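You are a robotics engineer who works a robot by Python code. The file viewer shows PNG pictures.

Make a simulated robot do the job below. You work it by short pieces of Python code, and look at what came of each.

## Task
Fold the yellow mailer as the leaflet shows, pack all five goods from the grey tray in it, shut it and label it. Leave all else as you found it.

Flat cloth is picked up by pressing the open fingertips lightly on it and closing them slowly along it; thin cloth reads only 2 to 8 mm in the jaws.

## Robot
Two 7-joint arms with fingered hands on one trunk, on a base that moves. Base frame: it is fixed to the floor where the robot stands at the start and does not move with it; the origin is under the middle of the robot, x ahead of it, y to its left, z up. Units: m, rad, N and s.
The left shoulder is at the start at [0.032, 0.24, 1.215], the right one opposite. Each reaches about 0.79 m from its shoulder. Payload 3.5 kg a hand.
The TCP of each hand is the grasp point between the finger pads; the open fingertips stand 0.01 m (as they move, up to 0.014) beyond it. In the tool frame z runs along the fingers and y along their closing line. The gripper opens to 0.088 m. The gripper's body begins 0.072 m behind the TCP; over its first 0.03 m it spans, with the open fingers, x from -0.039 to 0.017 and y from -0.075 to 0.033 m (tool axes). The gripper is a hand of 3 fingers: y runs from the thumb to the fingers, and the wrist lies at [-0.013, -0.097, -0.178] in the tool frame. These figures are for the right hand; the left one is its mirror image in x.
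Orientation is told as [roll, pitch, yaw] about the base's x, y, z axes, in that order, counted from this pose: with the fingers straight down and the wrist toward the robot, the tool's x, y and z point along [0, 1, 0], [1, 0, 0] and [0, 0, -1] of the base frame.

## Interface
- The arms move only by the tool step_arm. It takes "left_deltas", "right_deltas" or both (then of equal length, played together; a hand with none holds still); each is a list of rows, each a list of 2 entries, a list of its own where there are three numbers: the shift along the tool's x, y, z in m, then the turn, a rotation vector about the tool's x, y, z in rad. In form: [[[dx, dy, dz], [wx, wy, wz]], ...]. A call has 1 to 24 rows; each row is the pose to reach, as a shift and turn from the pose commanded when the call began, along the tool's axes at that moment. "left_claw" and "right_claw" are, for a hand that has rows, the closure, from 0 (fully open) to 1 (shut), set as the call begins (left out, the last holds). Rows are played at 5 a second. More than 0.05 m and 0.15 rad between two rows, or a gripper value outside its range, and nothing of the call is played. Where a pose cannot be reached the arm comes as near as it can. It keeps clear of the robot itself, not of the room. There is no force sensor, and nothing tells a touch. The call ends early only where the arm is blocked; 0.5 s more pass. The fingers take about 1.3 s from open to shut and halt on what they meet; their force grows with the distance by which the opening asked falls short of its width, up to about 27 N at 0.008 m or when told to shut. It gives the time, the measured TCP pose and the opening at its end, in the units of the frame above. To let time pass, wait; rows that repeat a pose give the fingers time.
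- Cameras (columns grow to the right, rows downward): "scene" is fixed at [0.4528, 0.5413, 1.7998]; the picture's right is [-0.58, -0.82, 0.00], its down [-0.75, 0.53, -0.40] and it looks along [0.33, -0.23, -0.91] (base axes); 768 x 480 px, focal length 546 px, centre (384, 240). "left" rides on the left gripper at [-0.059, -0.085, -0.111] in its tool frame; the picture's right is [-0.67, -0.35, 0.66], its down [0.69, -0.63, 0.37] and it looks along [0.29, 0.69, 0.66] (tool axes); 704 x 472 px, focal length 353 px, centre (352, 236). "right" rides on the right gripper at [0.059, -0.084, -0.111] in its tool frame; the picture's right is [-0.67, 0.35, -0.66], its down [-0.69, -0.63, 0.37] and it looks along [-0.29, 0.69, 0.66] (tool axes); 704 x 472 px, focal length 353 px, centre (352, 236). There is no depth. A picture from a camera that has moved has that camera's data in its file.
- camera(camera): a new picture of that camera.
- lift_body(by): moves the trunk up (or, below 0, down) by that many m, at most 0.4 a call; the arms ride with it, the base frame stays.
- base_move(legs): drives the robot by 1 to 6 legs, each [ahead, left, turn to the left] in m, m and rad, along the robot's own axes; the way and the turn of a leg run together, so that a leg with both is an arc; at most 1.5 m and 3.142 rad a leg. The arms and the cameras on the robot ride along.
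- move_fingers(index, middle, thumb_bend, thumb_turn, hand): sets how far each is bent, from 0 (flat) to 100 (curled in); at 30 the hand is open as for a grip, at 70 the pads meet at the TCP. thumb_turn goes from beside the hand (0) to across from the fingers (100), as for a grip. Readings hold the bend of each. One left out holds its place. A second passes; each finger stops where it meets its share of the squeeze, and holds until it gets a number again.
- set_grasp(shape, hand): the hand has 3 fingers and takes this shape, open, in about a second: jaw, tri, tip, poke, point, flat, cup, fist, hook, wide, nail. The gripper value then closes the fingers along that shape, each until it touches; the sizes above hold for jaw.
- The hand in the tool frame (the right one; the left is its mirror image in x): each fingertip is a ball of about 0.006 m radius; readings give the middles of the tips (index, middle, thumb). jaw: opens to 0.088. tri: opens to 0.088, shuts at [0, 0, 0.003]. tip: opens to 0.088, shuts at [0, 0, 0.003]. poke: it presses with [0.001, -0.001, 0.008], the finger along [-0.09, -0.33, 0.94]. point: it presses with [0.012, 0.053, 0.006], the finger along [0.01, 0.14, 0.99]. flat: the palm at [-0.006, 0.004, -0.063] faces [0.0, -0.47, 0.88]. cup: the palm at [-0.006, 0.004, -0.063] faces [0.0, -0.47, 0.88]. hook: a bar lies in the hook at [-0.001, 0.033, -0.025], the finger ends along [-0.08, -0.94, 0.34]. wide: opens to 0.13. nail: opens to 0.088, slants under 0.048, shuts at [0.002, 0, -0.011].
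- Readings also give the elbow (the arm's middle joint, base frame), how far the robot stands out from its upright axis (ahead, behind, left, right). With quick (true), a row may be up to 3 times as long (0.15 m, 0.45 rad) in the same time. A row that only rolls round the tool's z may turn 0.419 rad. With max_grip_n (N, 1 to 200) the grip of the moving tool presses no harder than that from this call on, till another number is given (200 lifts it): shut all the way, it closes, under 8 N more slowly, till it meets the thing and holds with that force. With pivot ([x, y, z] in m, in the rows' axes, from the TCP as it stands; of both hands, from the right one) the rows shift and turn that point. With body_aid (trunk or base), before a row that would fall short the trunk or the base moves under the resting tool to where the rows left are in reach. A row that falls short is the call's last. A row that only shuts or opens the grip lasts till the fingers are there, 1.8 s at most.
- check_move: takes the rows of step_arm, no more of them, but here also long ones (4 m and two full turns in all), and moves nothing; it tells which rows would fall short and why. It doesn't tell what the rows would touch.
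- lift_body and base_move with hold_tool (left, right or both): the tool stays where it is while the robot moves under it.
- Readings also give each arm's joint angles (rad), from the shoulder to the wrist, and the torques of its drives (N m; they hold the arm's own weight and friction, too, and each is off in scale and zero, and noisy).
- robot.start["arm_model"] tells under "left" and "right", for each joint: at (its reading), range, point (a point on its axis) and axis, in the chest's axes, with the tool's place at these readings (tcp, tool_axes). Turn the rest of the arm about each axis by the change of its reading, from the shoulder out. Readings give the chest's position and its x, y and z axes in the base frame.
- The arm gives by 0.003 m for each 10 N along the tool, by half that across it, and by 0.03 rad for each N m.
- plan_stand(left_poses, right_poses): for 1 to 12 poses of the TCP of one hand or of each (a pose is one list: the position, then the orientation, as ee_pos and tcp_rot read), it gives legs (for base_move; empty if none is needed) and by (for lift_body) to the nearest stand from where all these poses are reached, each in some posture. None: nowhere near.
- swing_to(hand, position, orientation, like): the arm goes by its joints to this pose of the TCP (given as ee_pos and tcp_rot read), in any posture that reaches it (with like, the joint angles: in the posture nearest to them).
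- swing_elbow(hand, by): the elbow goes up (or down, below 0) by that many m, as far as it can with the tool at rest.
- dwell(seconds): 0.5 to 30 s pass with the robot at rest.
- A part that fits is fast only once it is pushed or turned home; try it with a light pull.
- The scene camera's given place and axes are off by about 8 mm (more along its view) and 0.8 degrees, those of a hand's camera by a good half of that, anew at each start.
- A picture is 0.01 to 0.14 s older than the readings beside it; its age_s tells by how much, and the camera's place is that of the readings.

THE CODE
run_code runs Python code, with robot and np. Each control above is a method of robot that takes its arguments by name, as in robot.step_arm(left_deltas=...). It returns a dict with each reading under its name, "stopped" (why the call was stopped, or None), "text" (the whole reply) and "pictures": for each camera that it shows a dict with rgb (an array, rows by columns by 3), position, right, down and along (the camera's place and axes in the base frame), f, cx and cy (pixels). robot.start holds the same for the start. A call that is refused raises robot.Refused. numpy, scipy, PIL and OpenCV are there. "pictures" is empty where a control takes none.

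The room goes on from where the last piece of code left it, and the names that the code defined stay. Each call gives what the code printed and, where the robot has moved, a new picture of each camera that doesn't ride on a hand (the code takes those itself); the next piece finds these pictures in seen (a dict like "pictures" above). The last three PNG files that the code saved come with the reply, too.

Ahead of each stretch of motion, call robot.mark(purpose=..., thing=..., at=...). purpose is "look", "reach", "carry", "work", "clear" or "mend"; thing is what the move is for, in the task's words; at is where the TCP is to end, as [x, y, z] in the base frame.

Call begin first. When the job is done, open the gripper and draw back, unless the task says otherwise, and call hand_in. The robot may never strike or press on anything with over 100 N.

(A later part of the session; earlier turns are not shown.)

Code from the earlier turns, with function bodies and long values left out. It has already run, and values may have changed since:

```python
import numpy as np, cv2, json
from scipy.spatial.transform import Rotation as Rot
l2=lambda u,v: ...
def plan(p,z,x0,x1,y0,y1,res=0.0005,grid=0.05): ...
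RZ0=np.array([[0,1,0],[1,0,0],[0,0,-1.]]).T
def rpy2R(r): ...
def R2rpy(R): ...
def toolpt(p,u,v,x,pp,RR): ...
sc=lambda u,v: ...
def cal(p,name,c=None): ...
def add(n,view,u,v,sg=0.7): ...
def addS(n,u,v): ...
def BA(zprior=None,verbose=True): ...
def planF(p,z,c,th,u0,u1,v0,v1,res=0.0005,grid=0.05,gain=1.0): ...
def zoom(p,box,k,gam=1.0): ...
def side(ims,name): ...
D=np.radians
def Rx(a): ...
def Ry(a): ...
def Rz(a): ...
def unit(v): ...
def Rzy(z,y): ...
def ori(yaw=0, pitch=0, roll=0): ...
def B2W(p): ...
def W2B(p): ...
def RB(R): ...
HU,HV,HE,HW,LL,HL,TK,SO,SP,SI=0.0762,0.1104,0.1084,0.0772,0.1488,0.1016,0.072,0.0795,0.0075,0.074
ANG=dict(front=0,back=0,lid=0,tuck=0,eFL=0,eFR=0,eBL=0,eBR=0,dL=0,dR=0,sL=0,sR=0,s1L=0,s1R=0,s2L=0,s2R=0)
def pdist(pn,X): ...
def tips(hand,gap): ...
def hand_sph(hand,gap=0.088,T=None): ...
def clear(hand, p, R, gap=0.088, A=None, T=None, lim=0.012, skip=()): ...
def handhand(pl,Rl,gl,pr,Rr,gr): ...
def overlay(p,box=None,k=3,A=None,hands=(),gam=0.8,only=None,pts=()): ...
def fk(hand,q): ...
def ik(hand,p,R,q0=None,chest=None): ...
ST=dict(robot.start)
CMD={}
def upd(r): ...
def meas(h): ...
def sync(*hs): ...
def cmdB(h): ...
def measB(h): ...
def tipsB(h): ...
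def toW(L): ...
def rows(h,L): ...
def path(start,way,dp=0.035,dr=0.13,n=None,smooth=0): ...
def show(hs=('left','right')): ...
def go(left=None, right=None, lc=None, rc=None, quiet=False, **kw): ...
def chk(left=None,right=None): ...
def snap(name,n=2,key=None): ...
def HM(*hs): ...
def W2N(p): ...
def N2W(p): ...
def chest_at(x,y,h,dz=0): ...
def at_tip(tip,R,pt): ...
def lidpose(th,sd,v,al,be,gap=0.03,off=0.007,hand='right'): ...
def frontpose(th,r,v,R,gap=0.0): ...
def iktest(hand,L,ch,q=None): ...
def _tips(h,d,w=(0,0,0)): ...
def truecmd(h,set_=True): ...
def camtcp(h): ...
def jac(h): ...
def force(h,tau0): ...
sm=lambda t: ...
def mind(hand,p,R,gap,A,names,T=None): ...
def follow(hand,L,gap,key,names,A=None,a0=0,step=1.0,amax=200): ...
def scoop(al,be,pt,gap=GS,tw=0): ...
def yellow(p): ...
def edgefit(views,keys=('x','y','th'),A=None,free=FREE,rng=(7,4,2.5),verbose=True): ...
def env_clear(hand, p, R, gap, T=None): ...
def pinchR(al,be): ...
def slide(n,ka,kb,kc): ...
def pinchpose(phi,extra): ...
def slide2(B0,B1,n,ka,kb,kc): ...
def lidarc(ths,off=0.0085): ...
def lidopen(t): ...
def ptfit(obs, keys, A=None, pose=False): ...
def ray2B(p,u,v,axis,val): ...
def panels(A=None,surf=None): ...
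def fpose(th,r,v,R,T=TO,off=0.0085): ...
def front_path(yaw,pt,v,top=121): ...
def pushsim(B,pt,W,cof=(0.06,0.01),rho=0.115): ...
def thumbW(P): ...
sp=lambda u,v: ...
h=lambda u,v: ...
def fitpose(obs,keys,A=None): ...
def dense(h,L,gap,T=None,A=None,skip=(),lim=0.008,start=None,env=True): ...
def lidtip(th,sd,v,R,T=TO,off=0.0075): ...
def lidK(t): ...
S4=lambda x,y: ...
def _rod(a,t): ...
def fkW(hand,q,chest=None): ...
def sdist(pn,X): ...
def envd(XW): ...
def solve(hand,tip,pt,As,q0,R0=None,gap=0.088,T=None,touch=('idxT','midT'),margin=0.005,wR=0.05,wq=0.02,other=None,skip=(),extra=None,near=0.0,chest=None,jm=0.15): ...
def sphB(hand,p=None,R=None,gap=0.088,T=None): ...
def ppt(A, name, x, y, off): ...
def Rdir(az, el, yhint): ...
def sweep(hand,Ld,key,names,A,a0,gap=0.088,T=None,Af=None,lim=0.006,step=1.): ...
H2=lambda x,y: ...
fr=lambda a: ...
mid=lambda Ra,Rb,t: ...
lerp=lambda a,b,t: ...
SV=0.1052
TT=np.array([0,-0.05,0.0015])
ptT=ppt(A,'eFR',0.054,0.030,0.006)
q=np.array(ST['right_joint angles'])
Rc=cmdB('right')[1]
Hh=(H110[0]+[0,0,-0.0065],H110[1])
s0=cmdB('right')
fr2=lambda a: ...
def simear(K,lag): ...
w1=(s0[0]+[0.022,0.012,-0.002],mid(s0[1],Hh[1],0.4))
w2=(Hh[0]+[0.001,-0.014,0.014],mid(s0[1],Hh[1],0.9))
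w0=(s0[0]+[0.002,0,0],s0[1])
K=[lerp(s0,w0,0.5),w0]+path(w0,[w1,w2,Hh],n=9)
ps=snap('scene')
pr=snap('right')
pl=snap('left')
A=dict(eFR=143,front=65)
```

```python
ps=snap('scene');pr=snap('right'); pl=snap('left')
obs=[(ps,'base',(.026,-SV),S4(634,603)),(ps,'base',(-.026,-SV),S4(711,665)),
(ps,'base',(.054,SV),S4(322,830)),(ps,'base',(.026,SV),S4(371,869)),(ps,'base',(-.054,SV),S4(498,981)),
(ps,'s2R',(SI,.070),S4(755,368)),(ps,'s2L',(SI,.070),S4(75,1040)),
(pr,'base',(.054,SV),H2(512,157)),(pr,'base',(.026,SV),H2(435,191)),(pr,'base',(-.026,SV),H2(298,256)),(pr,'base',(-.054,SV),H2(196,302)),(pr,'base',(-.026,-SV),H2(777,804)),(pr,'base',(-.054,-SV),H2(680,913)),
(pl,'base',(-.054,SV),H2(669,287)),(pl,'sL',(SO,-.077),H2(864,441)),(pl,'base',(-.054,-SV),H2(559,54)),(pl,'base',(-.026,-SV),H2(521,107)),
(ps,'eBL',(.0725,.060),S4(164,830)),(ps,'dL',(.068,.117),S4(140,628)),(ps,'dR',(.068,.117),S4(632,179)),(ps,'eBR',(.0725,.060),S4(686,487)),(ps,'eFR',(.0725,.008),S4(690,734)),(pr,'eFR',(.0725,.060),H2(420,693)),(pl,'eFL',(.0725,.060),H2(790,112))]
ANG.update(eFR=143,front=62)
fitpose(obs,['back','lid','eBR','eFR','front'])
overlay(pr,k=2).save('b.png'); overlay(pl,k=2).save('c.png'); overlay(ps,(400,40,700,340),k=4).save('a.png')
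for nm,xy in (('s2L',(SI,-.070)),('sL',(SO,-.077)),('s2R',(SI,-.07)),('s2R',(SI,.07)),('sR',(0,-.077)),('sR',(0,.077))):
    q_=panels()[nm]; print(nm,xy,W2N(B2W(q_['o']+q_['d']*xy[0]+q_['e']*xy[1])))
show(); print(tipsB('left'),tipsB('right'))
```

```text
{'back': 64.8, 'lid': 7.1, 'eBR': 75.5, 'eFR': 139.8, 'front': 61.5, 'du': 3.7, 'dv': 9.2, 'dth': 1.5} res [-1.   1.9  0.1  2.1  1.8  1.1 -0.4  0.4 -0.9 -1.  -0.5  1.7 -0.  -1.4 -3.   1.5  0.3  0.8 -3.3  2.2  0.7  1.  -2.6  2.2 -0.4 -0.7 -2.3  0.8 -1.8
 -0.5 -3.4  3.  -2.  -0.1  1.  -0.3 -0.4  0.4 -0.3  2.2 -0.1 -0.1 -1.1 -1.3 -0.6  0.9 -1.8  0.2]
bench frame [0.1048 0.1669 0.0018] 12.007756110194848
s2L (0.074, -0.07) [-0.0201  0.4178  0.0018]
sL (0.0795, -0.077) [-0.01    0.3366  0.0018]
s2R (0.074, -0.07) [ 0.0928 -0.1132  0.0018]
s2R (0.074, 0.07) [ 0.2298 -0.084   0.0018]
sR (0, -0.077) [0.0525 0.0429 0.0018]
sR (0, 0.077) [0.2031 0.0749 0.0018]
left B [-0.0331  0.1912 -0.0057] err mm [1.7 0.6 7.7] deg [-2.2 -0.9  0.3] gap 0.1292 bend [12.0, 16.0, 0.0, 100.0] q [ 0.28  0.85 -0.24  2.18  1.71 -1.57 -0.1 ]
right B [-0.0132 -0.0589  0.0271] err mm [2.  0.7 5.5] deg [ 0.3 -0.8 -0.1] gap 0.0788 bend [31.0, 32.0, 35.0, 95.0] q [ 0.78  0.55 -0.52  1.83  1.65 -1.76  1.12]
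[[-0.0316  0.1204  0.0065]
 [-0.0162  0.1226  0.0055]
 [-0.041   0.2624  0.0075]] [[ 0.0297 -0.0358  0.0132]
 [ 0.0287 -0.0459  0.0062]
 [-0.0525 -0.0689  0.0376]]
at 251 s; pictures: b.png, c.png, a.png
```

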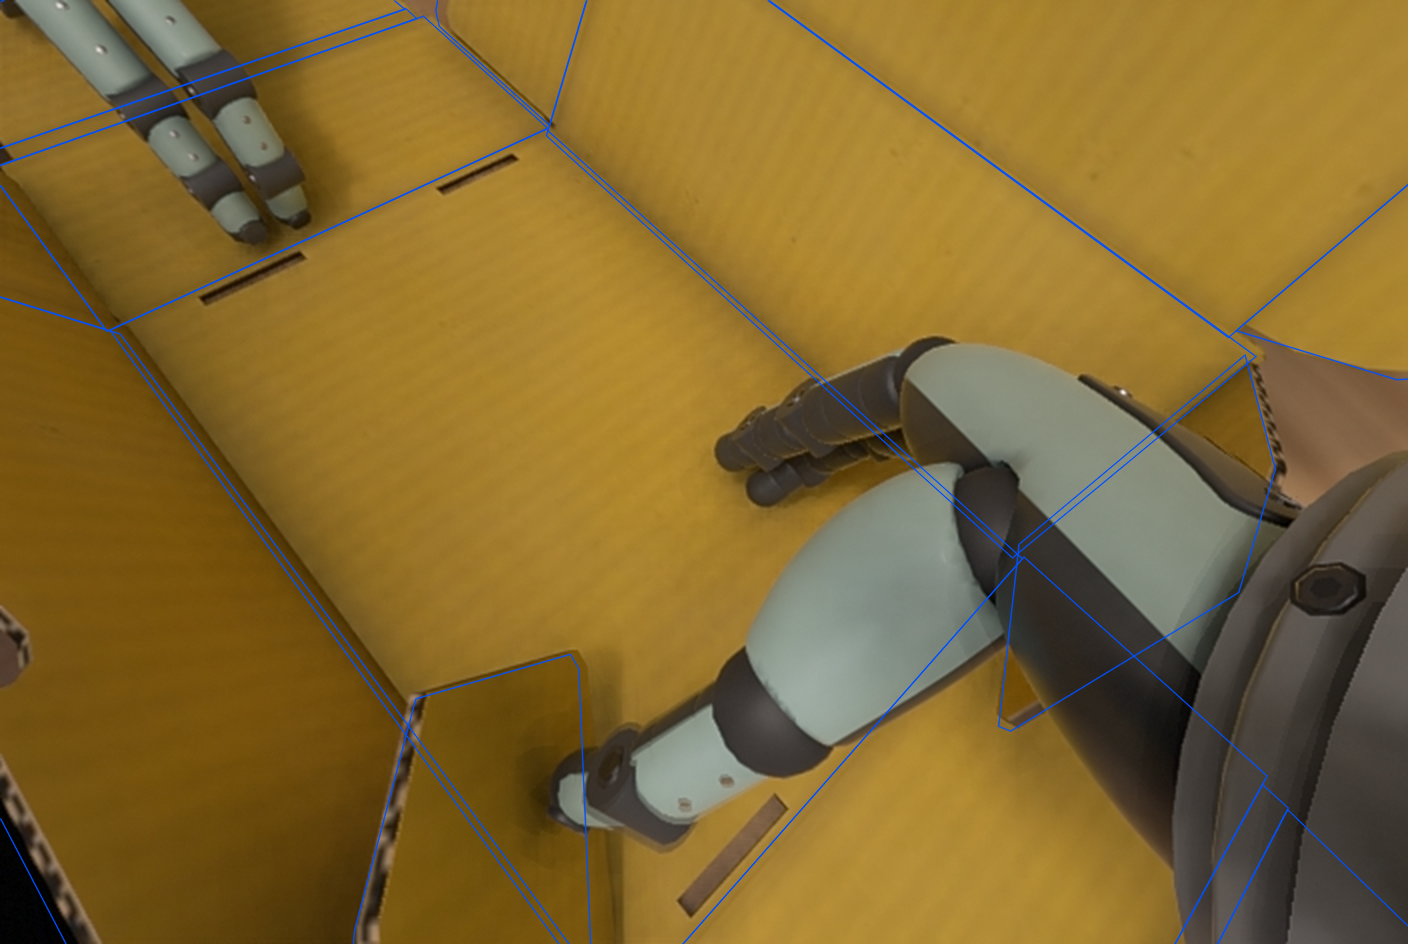

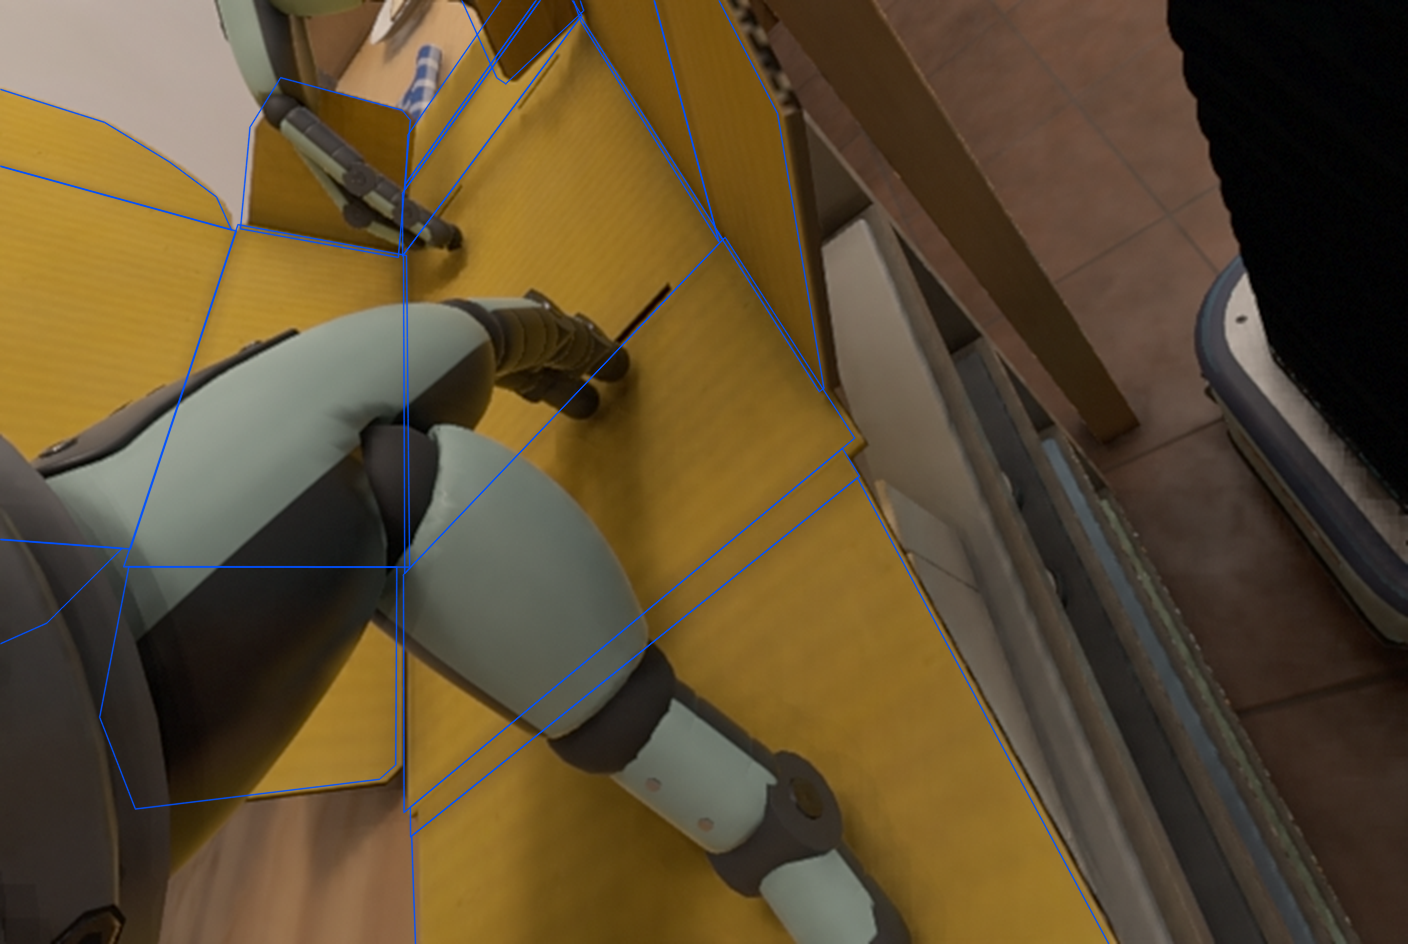

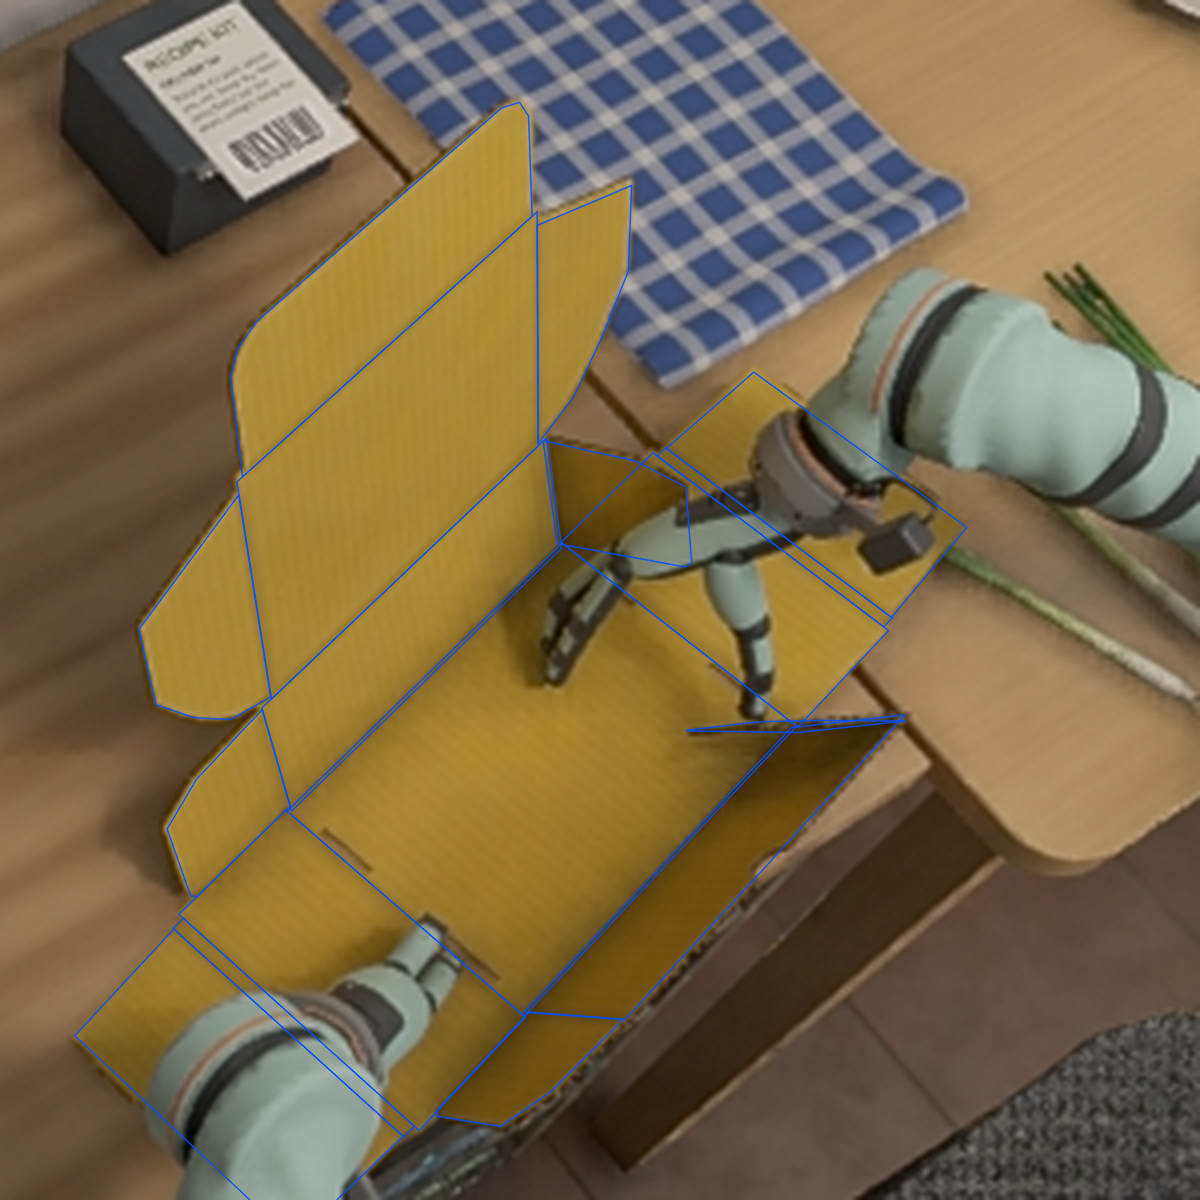

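```python
TOL=tips('left',0.088)[:2].mean(0); truecmd('left')
q=np.array(ST['left_joint angles']); F1=[]
fr3=lambda a:dict(front=np.interp(a,[0,10,40,70,100,125,143],[62,67,69,66,61,57,55]))
def yz(yaz,zaz,el): return Rdir(zaz,el,[np.cos(D(yaz)),np.sin(D(yaz)),0.0])
def ysl(yaz,lean,side=0):  # hand from above, y toward yaz, fingers tipped forward by lean, sideways by side
    return Rz(D(yaz))@Ry(D(-lean))@Rx(D(side))@RZ0
print(np.round(ysl(-90,20),2), np.round(cmdB('left')[1],2))
for e,x,y,ya,ln in [(3,0.055,0.040,-72,12),(40,0.055,0.037,-74,12),(70,0.055,0.032,-80,10),(100,0.055,0.030,-88,8),(125,0.055,0.029,-96,4),(143,0.055,0.029,-102,0)]:
    A=dict(eFL=e,**fr3(e)); pt=ppt(A,'eFL',x,y,0.006); R0=ysl(ya,ln)
    def ex(p,R,A=A):
        n=panels(A)['eFL']['n']; T=p+tips('left',0.088)[:2]@R.T; return [((T@n).max()-pt@n)*10]
    p,R,q,info=solve('left',TOL,pt,[A],q,R0,wR=0.3,near=-0.008,margin=0.005); F1.append((p,R))
    print(e,np.round(pt,3),'z',np.round(R[:,2],2),'y',np.round(R[:,1],2),np.round(q,2),info, clear('left',p,R,0.088,A=A,lim=0.01), 'dev',round(np.degrees(Rot.from_matrix(R@R0.T).magnitude())))
R1=F1[0][1]; Rc=cmdB('left')[1]
rndL=[at_tip(TOL,mid(Rc,R1,0.2),[-0.03,0.155,0.03]),at_tip(TOL,mid(Rc,R1,0.5),[-0.06,0.195,0.04]),at_tip(TOL,mid(Rc,R1,0.8),[-0.105,0.203,0.04]),at_tip(TOL,R1,[-0.128,0.185,0.038]),at_tip(TOL,R1,[-0.124,0.166,0.036])]
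print(dense('left',toW(rndL[1:]),0.088,start=toW(rndL)[0],lim=0.012,A=dict(front=62)))
sweep('left',path(rndL[-1],F1,dp=0.007,dr=0.06),'eFL',['eFL'],{},0,gap=0.088,Af=fr3)
```

```text
left cmd fix mm [-0.  -0.8  0.6] deg [-0.12 -0.05  0.  ]
[[ 1.    0.    0.  ]
 [ 0.   -0.94 -0.34]
 [ 0.    0.34 -0.94]] [[ 1.    0.09 -0.  ]
 [ 0.09 -1.    0.03]
 [ 0.   -0.03 -1.  ]]
3 [-0.098  0.164  0.032] z [-0.03 -0.3  -0.95] y [ 0.21 -0.94  0.28] [-0.15  0.81  0.05  2.38  1.86 -1.36 -0.29] {'e': np.float64(0.0), 'c': ('idx', np.float64(-1.4)), 'env': 38, 'reach': 0.272} {'eFL': ('mid', -5)} dev 9
40 [-0.061  0.155  0.044] z [ 0.08 -0.31 -0.95] y [ 0.25 -0.91  0.32] [-0.08  0.77  0.04  2.37  1.74 -1.3  -0.28] {'e': np.float64(0.1), 'c': ('mid', np.float64(-3.8)), 'env': 30, 'reach': 0.275} {'eFL': ('mid', -2)} dev 7
70 [-0.044  0.134  0.048] z [ 0.03 -0.17 -0.98] y [ 0.17 -0.97  0.18] [ 0.18  0.88 -0.11  2.33  1.75 -1.44 -0.06] {'e': np.float64(0.0), 'c': ('mid', np.float64(0.2)), 'env': 27, 'reach': 0.286} {'eFL': ('midT', 1)} dev 0
100 [-0.042  0.106  0.051] z [ 0.01 -0.14 -0.99] y [ 0.04 -0.99  0.14] [ 0.36  0.87 -0.24  2.26  1.82 -1.53 -0.06] {'e': np.float64(0.0), 'c': ('idx', np.float64(1.8)), 'env': 34, 'reach': 0.304} {'eFL': ('idxT', 1)} dev 0
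125 [-0.051  0.082  0.049] z [-0.01 -0.07 -1.  ] y [-0.1  -0.99  0.07] [ 0.52  0.85 -0.37  2.21  1.87 -1.62 -0.04] {'e': np.float64(0.0), 'c': ('idx', np.float64(1.0)), 'env': 39, 'reach': 0.316} {'eFL': ('idxT', 0)} dev 0
143 [-0.061  0.069  0.044] z [ 0. -0. -1.] y [-0.21 -0.98  0.  ] [ 0.63  0.82 -0.47  2.18  1.9  -1.7  -0.01] {'e': np.float64(0.0), 'c': ('idx', np.float64(0.4)), 'env': 41, 'reach': 0.322} {'eFL': ('idxT', -1)} dev 0
[(1, {'eFL': ('idxT', 12)}), (2, {'eFL': ('mid', 12)}), (3, {'eFL': ('mid', 4)})]
[-0.13   0.213  0.024] 4.0 ('eFL', 'mid', 66, 66) {} {}
[-0.124  0.212  0.023] 8.0 ('eFL', 'mid', 68, 69) {} {}
[-0.117  0.211  0.022] 13.0 ('eFL', 'mid', 68, 66) {} {}
[-0.11   0.211  0.021] 18.0 ('eFL', 'mid', 68, 63) {} {}
[-0.104  0.209  0.023] 23.0 ('eFL', 'mid', 68, 62) {} {}
[-0.098  0.207  0.025] 28.0 ('eFL', 'mid', 69, 62) {} {}
[-0.092  0.205  0.027] 33.0 ('eFL', 'mid', 70, 62) {} {}
[-0.085  0.204  0.028] 38.0 ('eFL', 'mid', 71, 62) {} {}
[-0.079  0.202  0.03 ] 42.0 ('eFL', 'mid', 70, 55) {} {}
[-0.074  0.199  0.032] 48.0 ('eFL', 'mid', 70, 54) {} {}
[-0.069  0.195  0.034] 54.0 ('eFL', 'mid', 63, 40) {} {}
[-0.064  0.19   0.037] 60.0 ('eFL', 'midT', 59, 32) {} {}
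[-0.06   0.186  0.039] 66.0 ('eFL', 'midT', 60, 30) {} {}
[-0.055  0.182  0.042] 72.0 ('eFL', 'midT', 62, 29) {} {}
[-0.053  0.176  0.043] 78.0 ('eFL', 'midT', 60, 29) {} {}
[-0.051  0.17   0.044] 85.0 ('eFL', 'idxT', 47, 34) {} {}
[-0.049  0.163  0.046] 93.0 ('eFL', 'idxT', 47, 34) {} {}
[-0.047  0.157  0.047] 100.0 ('eFL', 'idxT', 48, 33) {} {}
[-0.047  0.15   0.048] 108.0 ('eFL', 'idxT', 48, 33) {} {}
[-0.047  0.144  0.048] 116.0 ('eFL', 'idxT', 48, 33) {} {}
[-0.048  0.137  0.049] 124.0 ('eFL', 'idxT', 49, 33) {} {}
[-0.049  0.131  0.049] 131.0 ('eFL', 'idxT', 49, 33) {} {}
[-0.051  0.124  0.048] 140.0 ('eFL', 'idxT', 49, 33) {} {}
[-0.053  0.118  0.047] 148.0 ('eFL', 'idxT', 50, 33) {} {}
at 256 s; pictures: scene
```

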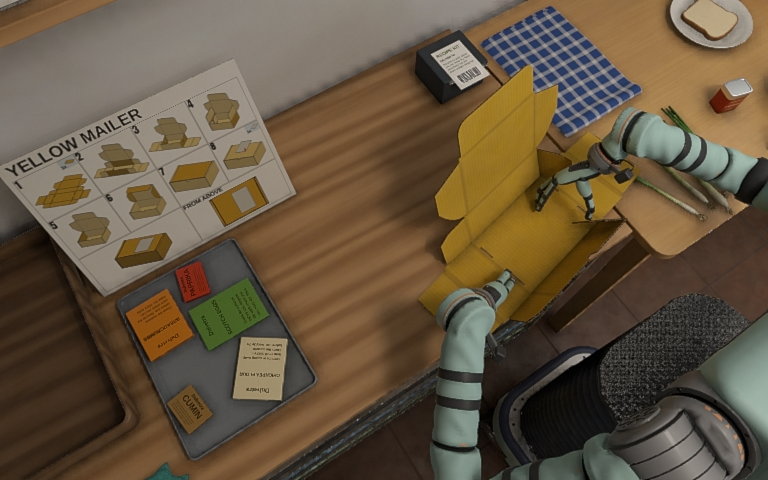

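```python
F1=[]
for e,x,y,ya,ln in [(0,0.053,0.040,-76,6),(36,0.055,0.037,-76,8),(68,0.055,0.032,-80,8),(100,0.055,0.030,-88,8),(123,0.055,0.029,-96,4),(137,0.055,0.029,-100,2)]:
    A=dict(eFL=e,**fr3(e)); F1.append(at_tip(TOL,ysl(ya,ln),ppt(A,'eFL',x,y,0.006)))
R1=F1[0][1]
rndL=[at_tip(TOL,mid(Rc,R1,0.2),[-0.03,0.155,0.03]),at_tip(TOL,mid(Rc,R1,0.5),[-0.06,0.196,0.04]),at_tip(TOL,mid(Rc,R1,0.8),[-0.108,0.205,0.04]),at_tip(TOL,R1,[-0.132,0.188,0.038]),at_tip(TOL,R1,[-0.13,0.166,0.036])]
print(dense('left',toW(rndL[1:]),0.088,start=toW(rndL)[0],lim=0.012,A=dict(front=62)))
sweep('left',path(rndL[-1],F1,dp=0.014,dr=0.06),'eFL',['eFL'],{},0,gap=0.088,Af=fr3,lim=0.012)
LA=path(CMD['left'],toW(rndL),dp=0.028,dr=0.12); LB=path(LA[-1],toW(F1),dp=0.018,dr=0.1); print(len(LA),len(LB),chk(left=LA+LB))
print(handhand(*F1[-1],0.088,*measB('right'),0.088))
bk=lambda a:dict(back=np.interp(a,[-5,10,40,70,100,125,143],[65,69,71,69,65,62,60]))
q=np.array([0.7,0.6,-0.1,1.6,2.1,-1.6,0.4]); B1=[]
for e,x,y,az,el,ya in [(8,0.055,0.040,-100,38,-15),(40,0.055,0.037,-100,42,-22),(70,0.055,0.032,-98,50,-35),(100,0.055,0.030,-92,58,-48),(125,0.055,0.029,-85,64,-58),(140,0.055,0.029,-80,68,-62)]:
    A=dict(eBL=e,eFL=76,front=62,**bk(e)); pt=ppt(A,'eBL',x,y,0.006); R0=Rdir(az,el,[np.cos(D(ya)),np.sin(D(ya)),0])
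    p,R,q,info=solve('left',TOL,pt,[A],q,R0,wR=0.3,near=-0.008,margin=0.010); B1.append((p,R))
    print(e,np.round(pt,3),'z',np.round(R[:,2],2),'y',np.round(R[:,1],2),np.round(q,2),info, clear('left',p,R,0.088,A=A,lim=0.015), 'dev',round(np.degrees(Rot.from_matrix(R@R0.T).magnitude())))
```

```text
[(3, {'eFL': ('mid', 10)})]
[-0.131  0.212  0.031] 4.0 ('eFL', 'mid', 61, 67) {} {}
[-0.118  0.21   0.029] 13.0 ('eFL', 'mid', 60, 67) {} {}
[-0.106  0.208  0.031] 25.0 ('eFL', 'mid', 63, 71) {} {}
[-0.093  0.207  0.035] 35.0 ('eFL', 'mid', 64, 64) {} {}
[-0.08   0.205  0.038] 45.0 ('eFL', 'mid', 70, 63) {} {}
[-0.07   0.197  0.04 ] 55.0 ('eFL', 'mid', 71, 61) {} {}
[-0.06   0.188  0.042] 66.0 ('eFL', 'mid', 73, 58) {} {}
[-0.054  0.178  0.044] 76.0 ('eFL', 'midT', 60, 29) {} {}
[-0.05   0.166  0.046] 90.0 ('eFL', 'idxT', 47, 34) {} {}
[-0.046  0.155  0.048] 103.0 ('eFL', 'idxT', 49, 33) {} {}
[-0.047  0.147  0.048] 112.0 ('eFL', 'idxT', 48, 33) {} {}
[-0.047  0.139  0.049] 121.0 ('eFL', 'idxT', 49, 33) {} {}
[-0.048  0.131  0.049] 130.0 ('eFL', 'idxT', 49, 33) {} {}
[-0.051  0.123  0.048] 141.0 ('eFL', 'idxT', 50, 33) {} {}
8 10 left hand would fall short: row 7, 8, 18 (row 7: joint 1, 4 at its end (1 is at the shoulder); short by 0.009 m and 0.017 rad; another posture of the arm reaches the last pose; with body_aid the robot looks for a place from which the rows are in reach)
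left fingertips at the last pose, as now bent (base frame): [[0.572, 0.066, 0.865], [0.586, 0.066, 0.864], [0.578, 0.208, 0.861]]
('midT', 'idxT', 124)
8 [0.09  0.164 0.036] z [-0.32 -0.8  -0.51] y [ 0.94 -0.33 -0.07] [ 0.22  0.57  0.09  1.9   1.82 -1.37  0.8 ] {'e': np.float64(0.2), 'c': ('idx', np.float64(-6.3)), 'env': 29, 'reach': 0.388} {'eBL': ('idx', -4)} dev 12
40 [0.06  0.155 0.043] z [-0.13 -0.73 -0.67] y [ 0.96 -0.27  0.1 ] [ 0.08  0.46  0.1   2.17  1.48 -1.32  0.77] {'e': np.float64(0.0), 'c': ('idx', np.float64(-2.6)), 'env': 31, 'reach': 0.324} {'eBL': ('idxT', -3)} dev 0
70 [0.042 0.134 0.046] z [-0.09 -0.64 -0.77] y [ 0.88 -0.41  0.23] [ 0.07  0.45  0.04  2.23  1.41 -1.31  0.58] {'e': np.float64(0.0), 'c': ('idx', np.float64(-2.9)), 'env': 21, 'reach': 0.311} {'eBL': ('idxT', -4)} dev 0
100 [0.039 0.106 0.049] z [-0.02 -0.53 -0.85] y [ 0.73 -0.59  0.35] [ 0.13  0.46 -0.03  2.21  1.39 -1.31  0.33] {'e': np.float64(0.0), 'c': ('thuT', np.float64(10.0)), 'env': 12, 'reach': 0.315} {'eBL': ('idxT', -1), 'sL': ('thuT', 10)} dev 0
125 [0.047 0.082 0.047] z [ 0.   -0.39 -0.92] y [ 0.57 -0.75  0.32] [ 0.27  0.51 -0.11  2.15  1.42 -1.39  0.22] {'e': np.float64(0.0), 'c': ('thuT', np.float64(9.9)), 'env': 12, 'reach': 0.331} {'eBL': ('midT', 2), 'sL': ('thuT', 10)} dev 3
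140 [0.055 0.071 0.044] z [ 0.03 -0.32 -0.95] y [ 0.49 -0.82  0.29] [ 0.35  0.53 -0.16  2.1   1.42 -1.44  0.17] {'e': np.float64(0.0), 'c': ('thuT', np.float64(9.9)), 'env': 12, 'reach': 0.343} {'eBL': ('midT', 0), 'sL': ('thuT', 10)} dev 4
at 258 s; pictures: scene
```

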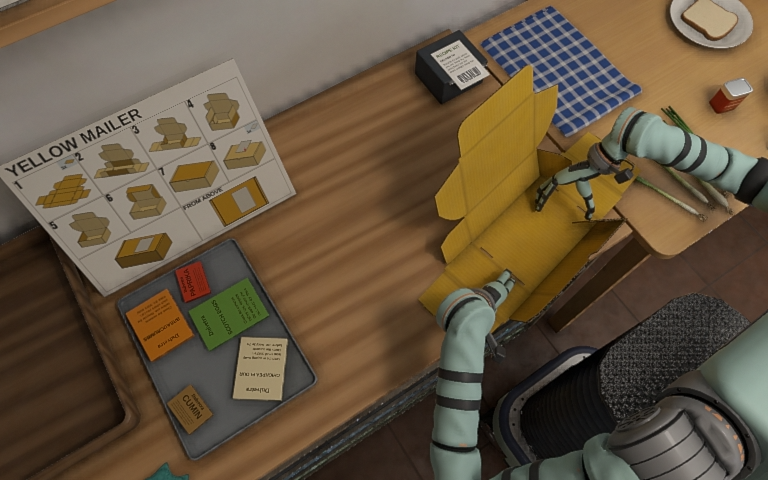

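```python
def mkF(par):
    F1=[]
    for (e,x,y),(ya,ln,sd) in zip([(0,0.053,0.040),(36,0.055,0.037),(68,0.055,0.032),(100,0.055,0.030),(123,0.055,0.029),(137,0.055,0.029)],par):
        A=dict(eFL=e,**fr3(e)); F1.append(at_tip(TOL,ysl(ya,ln,sd),ppt(A,'eFL',x,y,0.006)))
    R1=F1[0][1]
    rndL=[at_tip(TOL,mid(Rc,R1,0.2),[-0.03,0.155,0.03]),at_tip(TOL,mid(Rc,R1,0.5),[-0.06,0.196,0.04]),at_tip(TOL,mid(Rc,R1,0.8),[-0.108,0.205,0.04]),at_tip(TOL,R1,[-0.132,0.188,0.038]),at_tip(TOL,R1,[-0.13,0.166,0.036])]
    return rndL,F1
print(np.round(ysl(-90,0,10)[:,2],2))
for par in ([(-84,12,-6),(-82,12,-4),(-82,10,0),(-86,10,0),(-92,8,0),(-95,6,0)],[(-84,12,6),(-82,12,4),(-82,10,0),(-86,10,0),(-92,8,0),(-95,6,0)]):
    rndL,F1=mkF(par); LA=path(CMD['left'],toW(rndL),dp=0.028,dr=0.12); LB=path(LA[-1],toW(F1),dp=0.018,dr=0.1); print(len(LA),len(LB),chk(left=LA+LB).split('\n')[0])
    print(dense('left',toW(rndL[1:]),0.088,start=toW(rndL)[0],lim=0.012,A=dict(front=62)))
```

```text
[ 0.17  0.   -0.98]
8 9 every row is in reach
[(3, {'eFL': ('mid', 8)})]
8 9 every row is in reach
[]
at 262 s; pictures: scene
```

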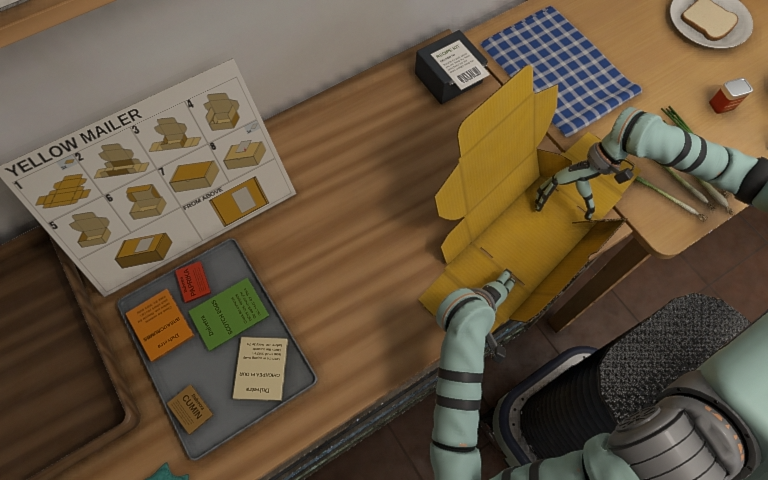

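```python
s0=cmdB('left'); up=(s0[0]+[0,0.003,0.02],s0[1])
LA=toW([up])+path(toW([up])[0],toW(rndL),dp=0.028,dr=0.12); LB=path(LA[-1],toW(F1),dp=0.018,dr=0.1)
sweep('left',path(rndL[-1],F1,dp=0.03,dr=0.1),'eFL',['eFL'],{},0,gap=0.088,Af=fr3,lim=0.012)
t=chk(left=LA+LB); print(t)
if t.startswith('every'):
    robot.mark(purpose="work",thing="left front ear of the mailer",at=LB[-1][0].tolist())
    r=go(left=LA+LB,lc=0.32)
    print(tipsB('left'),ST['left_fingertips'])
    ps=snap('scene');pr=snap('right'); pl=snap('left')
    A=dict(eFL=140,front=55)
    overlay(pr,k=2,A=A).save('b.png'); overlay(pl,k=2,A=A).save('c.png'); overlay(ps,(400,40,700,340),k=4,A=A).save('a.png')
```

```text
[-0.109  0.21   0.023] 13.0 ('eFL', 'mid', 61, 66) {} {}
[-0.081  0.207  0.033] 38.0 ('eFL', 'mid', 67, 64) {} {}
[-0.059  0.19   0.04 ] 64.0 ('eFL', 'mid', 73, 59) {} {}
[-0.05   0.163  0.045] 94.0 ('eFL', 'idxT', 47, 34) {} {}
[-0.05   0.141  0.046] 119.0 ('eFL', 'idxT', 48, 33) {} {}
[-0.055  0.123  0.044] 142.0 ('eFL', 'idxT', 50, 33) {} {}
left hand would fall short: row 7, 8 (row 7: joint 4 at its end (1 is at the shoulder); short by 0.011 m and 0.017 rad; another posture of the arm reaches the last pose; with body_aid the robot looks for a place from which the rows are in reach)
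left fingertips at the last pose, as now bent (base frame): [[0.573, 0.067, 0.866], [0.587, 0.068, 0.866], [0.567, 0.208, 0.853]]
at 264 s; pictures: scene
```

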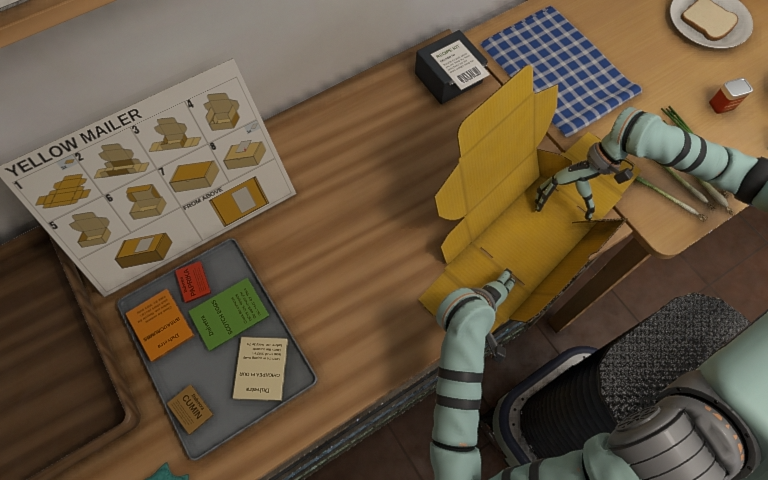

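```python
rndL,F1=mkF([(-84,12,-6),(-82,12,-4),(-82,10,0),(-86,10,0),(-92,8,0),(-95,6,0)])
LA=toW([up])+path(toW([up])[0],toW(rndL),dp=0.028,dr=0.12); LB=path(LA[-1],toW(F1),dp=0.018,dr=0.1)
sweep('left',path(rndL[-1],F1,dp=0.03,dr=0.1),'eFL',['eFL'],{},0,gap=0.088,Af=fr3,lim=0.012)
t=chk(left=LA+LB); print(t)
if t.startswith('every'):
    robot.mark(purpose="work",thing="left front ear of the mailer",at=LB[-1][0].tolist())
    r=go(left=LA+LB,lc=0.32)
    print(tipsB('left'),ST['left_fingertips'])
    ps=snap('scene');pr=snap('right'); pl=snap('left')
    A=dict(eFL=140,front=55)
    overlay(pr,k=2,A=A).save('b.png'); overlay(pl,k=2,A=A).save('c.png'); overlay(ps,(400,40,700,340),k=4,A=A).save('a.png')
```

```text
[-0.108  0.211  0.023] 19.0 ('eFL', 'mid', 65, 69) {} {}
[-0.08   0.207  0.033] 41.0 ('eFL', 'mid', 69, 61) {} {}
[-0.059  0.189  0.04 ] 64.0 ('eFL', 'mid', 74, 58) {} {}
[-0.05   0.162  0.045] 94.0 ('eFL', 'idxT', 47, 34) {} {}
[-0.05   0.141  0.046] 119.0 ('eFL', 'idxT', 48, 33) {} {}
[-0.055  0.123  0.044] 142.0 ('eFL', 'idxT', 50, 33) {} {}
every row is in reach
left fingertips at the last pose, as now bent (base frame): [[0.573, 0.067, 0.866], [0.587, 0.068, 0.865], [0.567, 0.208, 0.853]]
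t 271.2 ["left joints allow a turn about the tool's z of: [4.363, -1.047]"]
left B [-0.0528  0.1242  0.044 ] err mm [ 2.3  1.8 -0.1] deg [ 0.2  0.2 -0.1] gap 0.0886 bend [29.0, 30.0, 29.0, 97.0] q [ 0.5   0.82 -0.36  2.23  1.83 -1.6  -0.03]
[[-0.0623  0.0739  0.0475]
 [-0.0488  0.0728  0.0461]
 [-0.049   0.1747  0.0377]] [[-0.005, 0.0511, 0.0017], [0.0086, 0.0508, 0.003], [-0.0007, -0.051, 0.0012]]
at 276 s; pictures: scene, b.png, c.png, a.png
```

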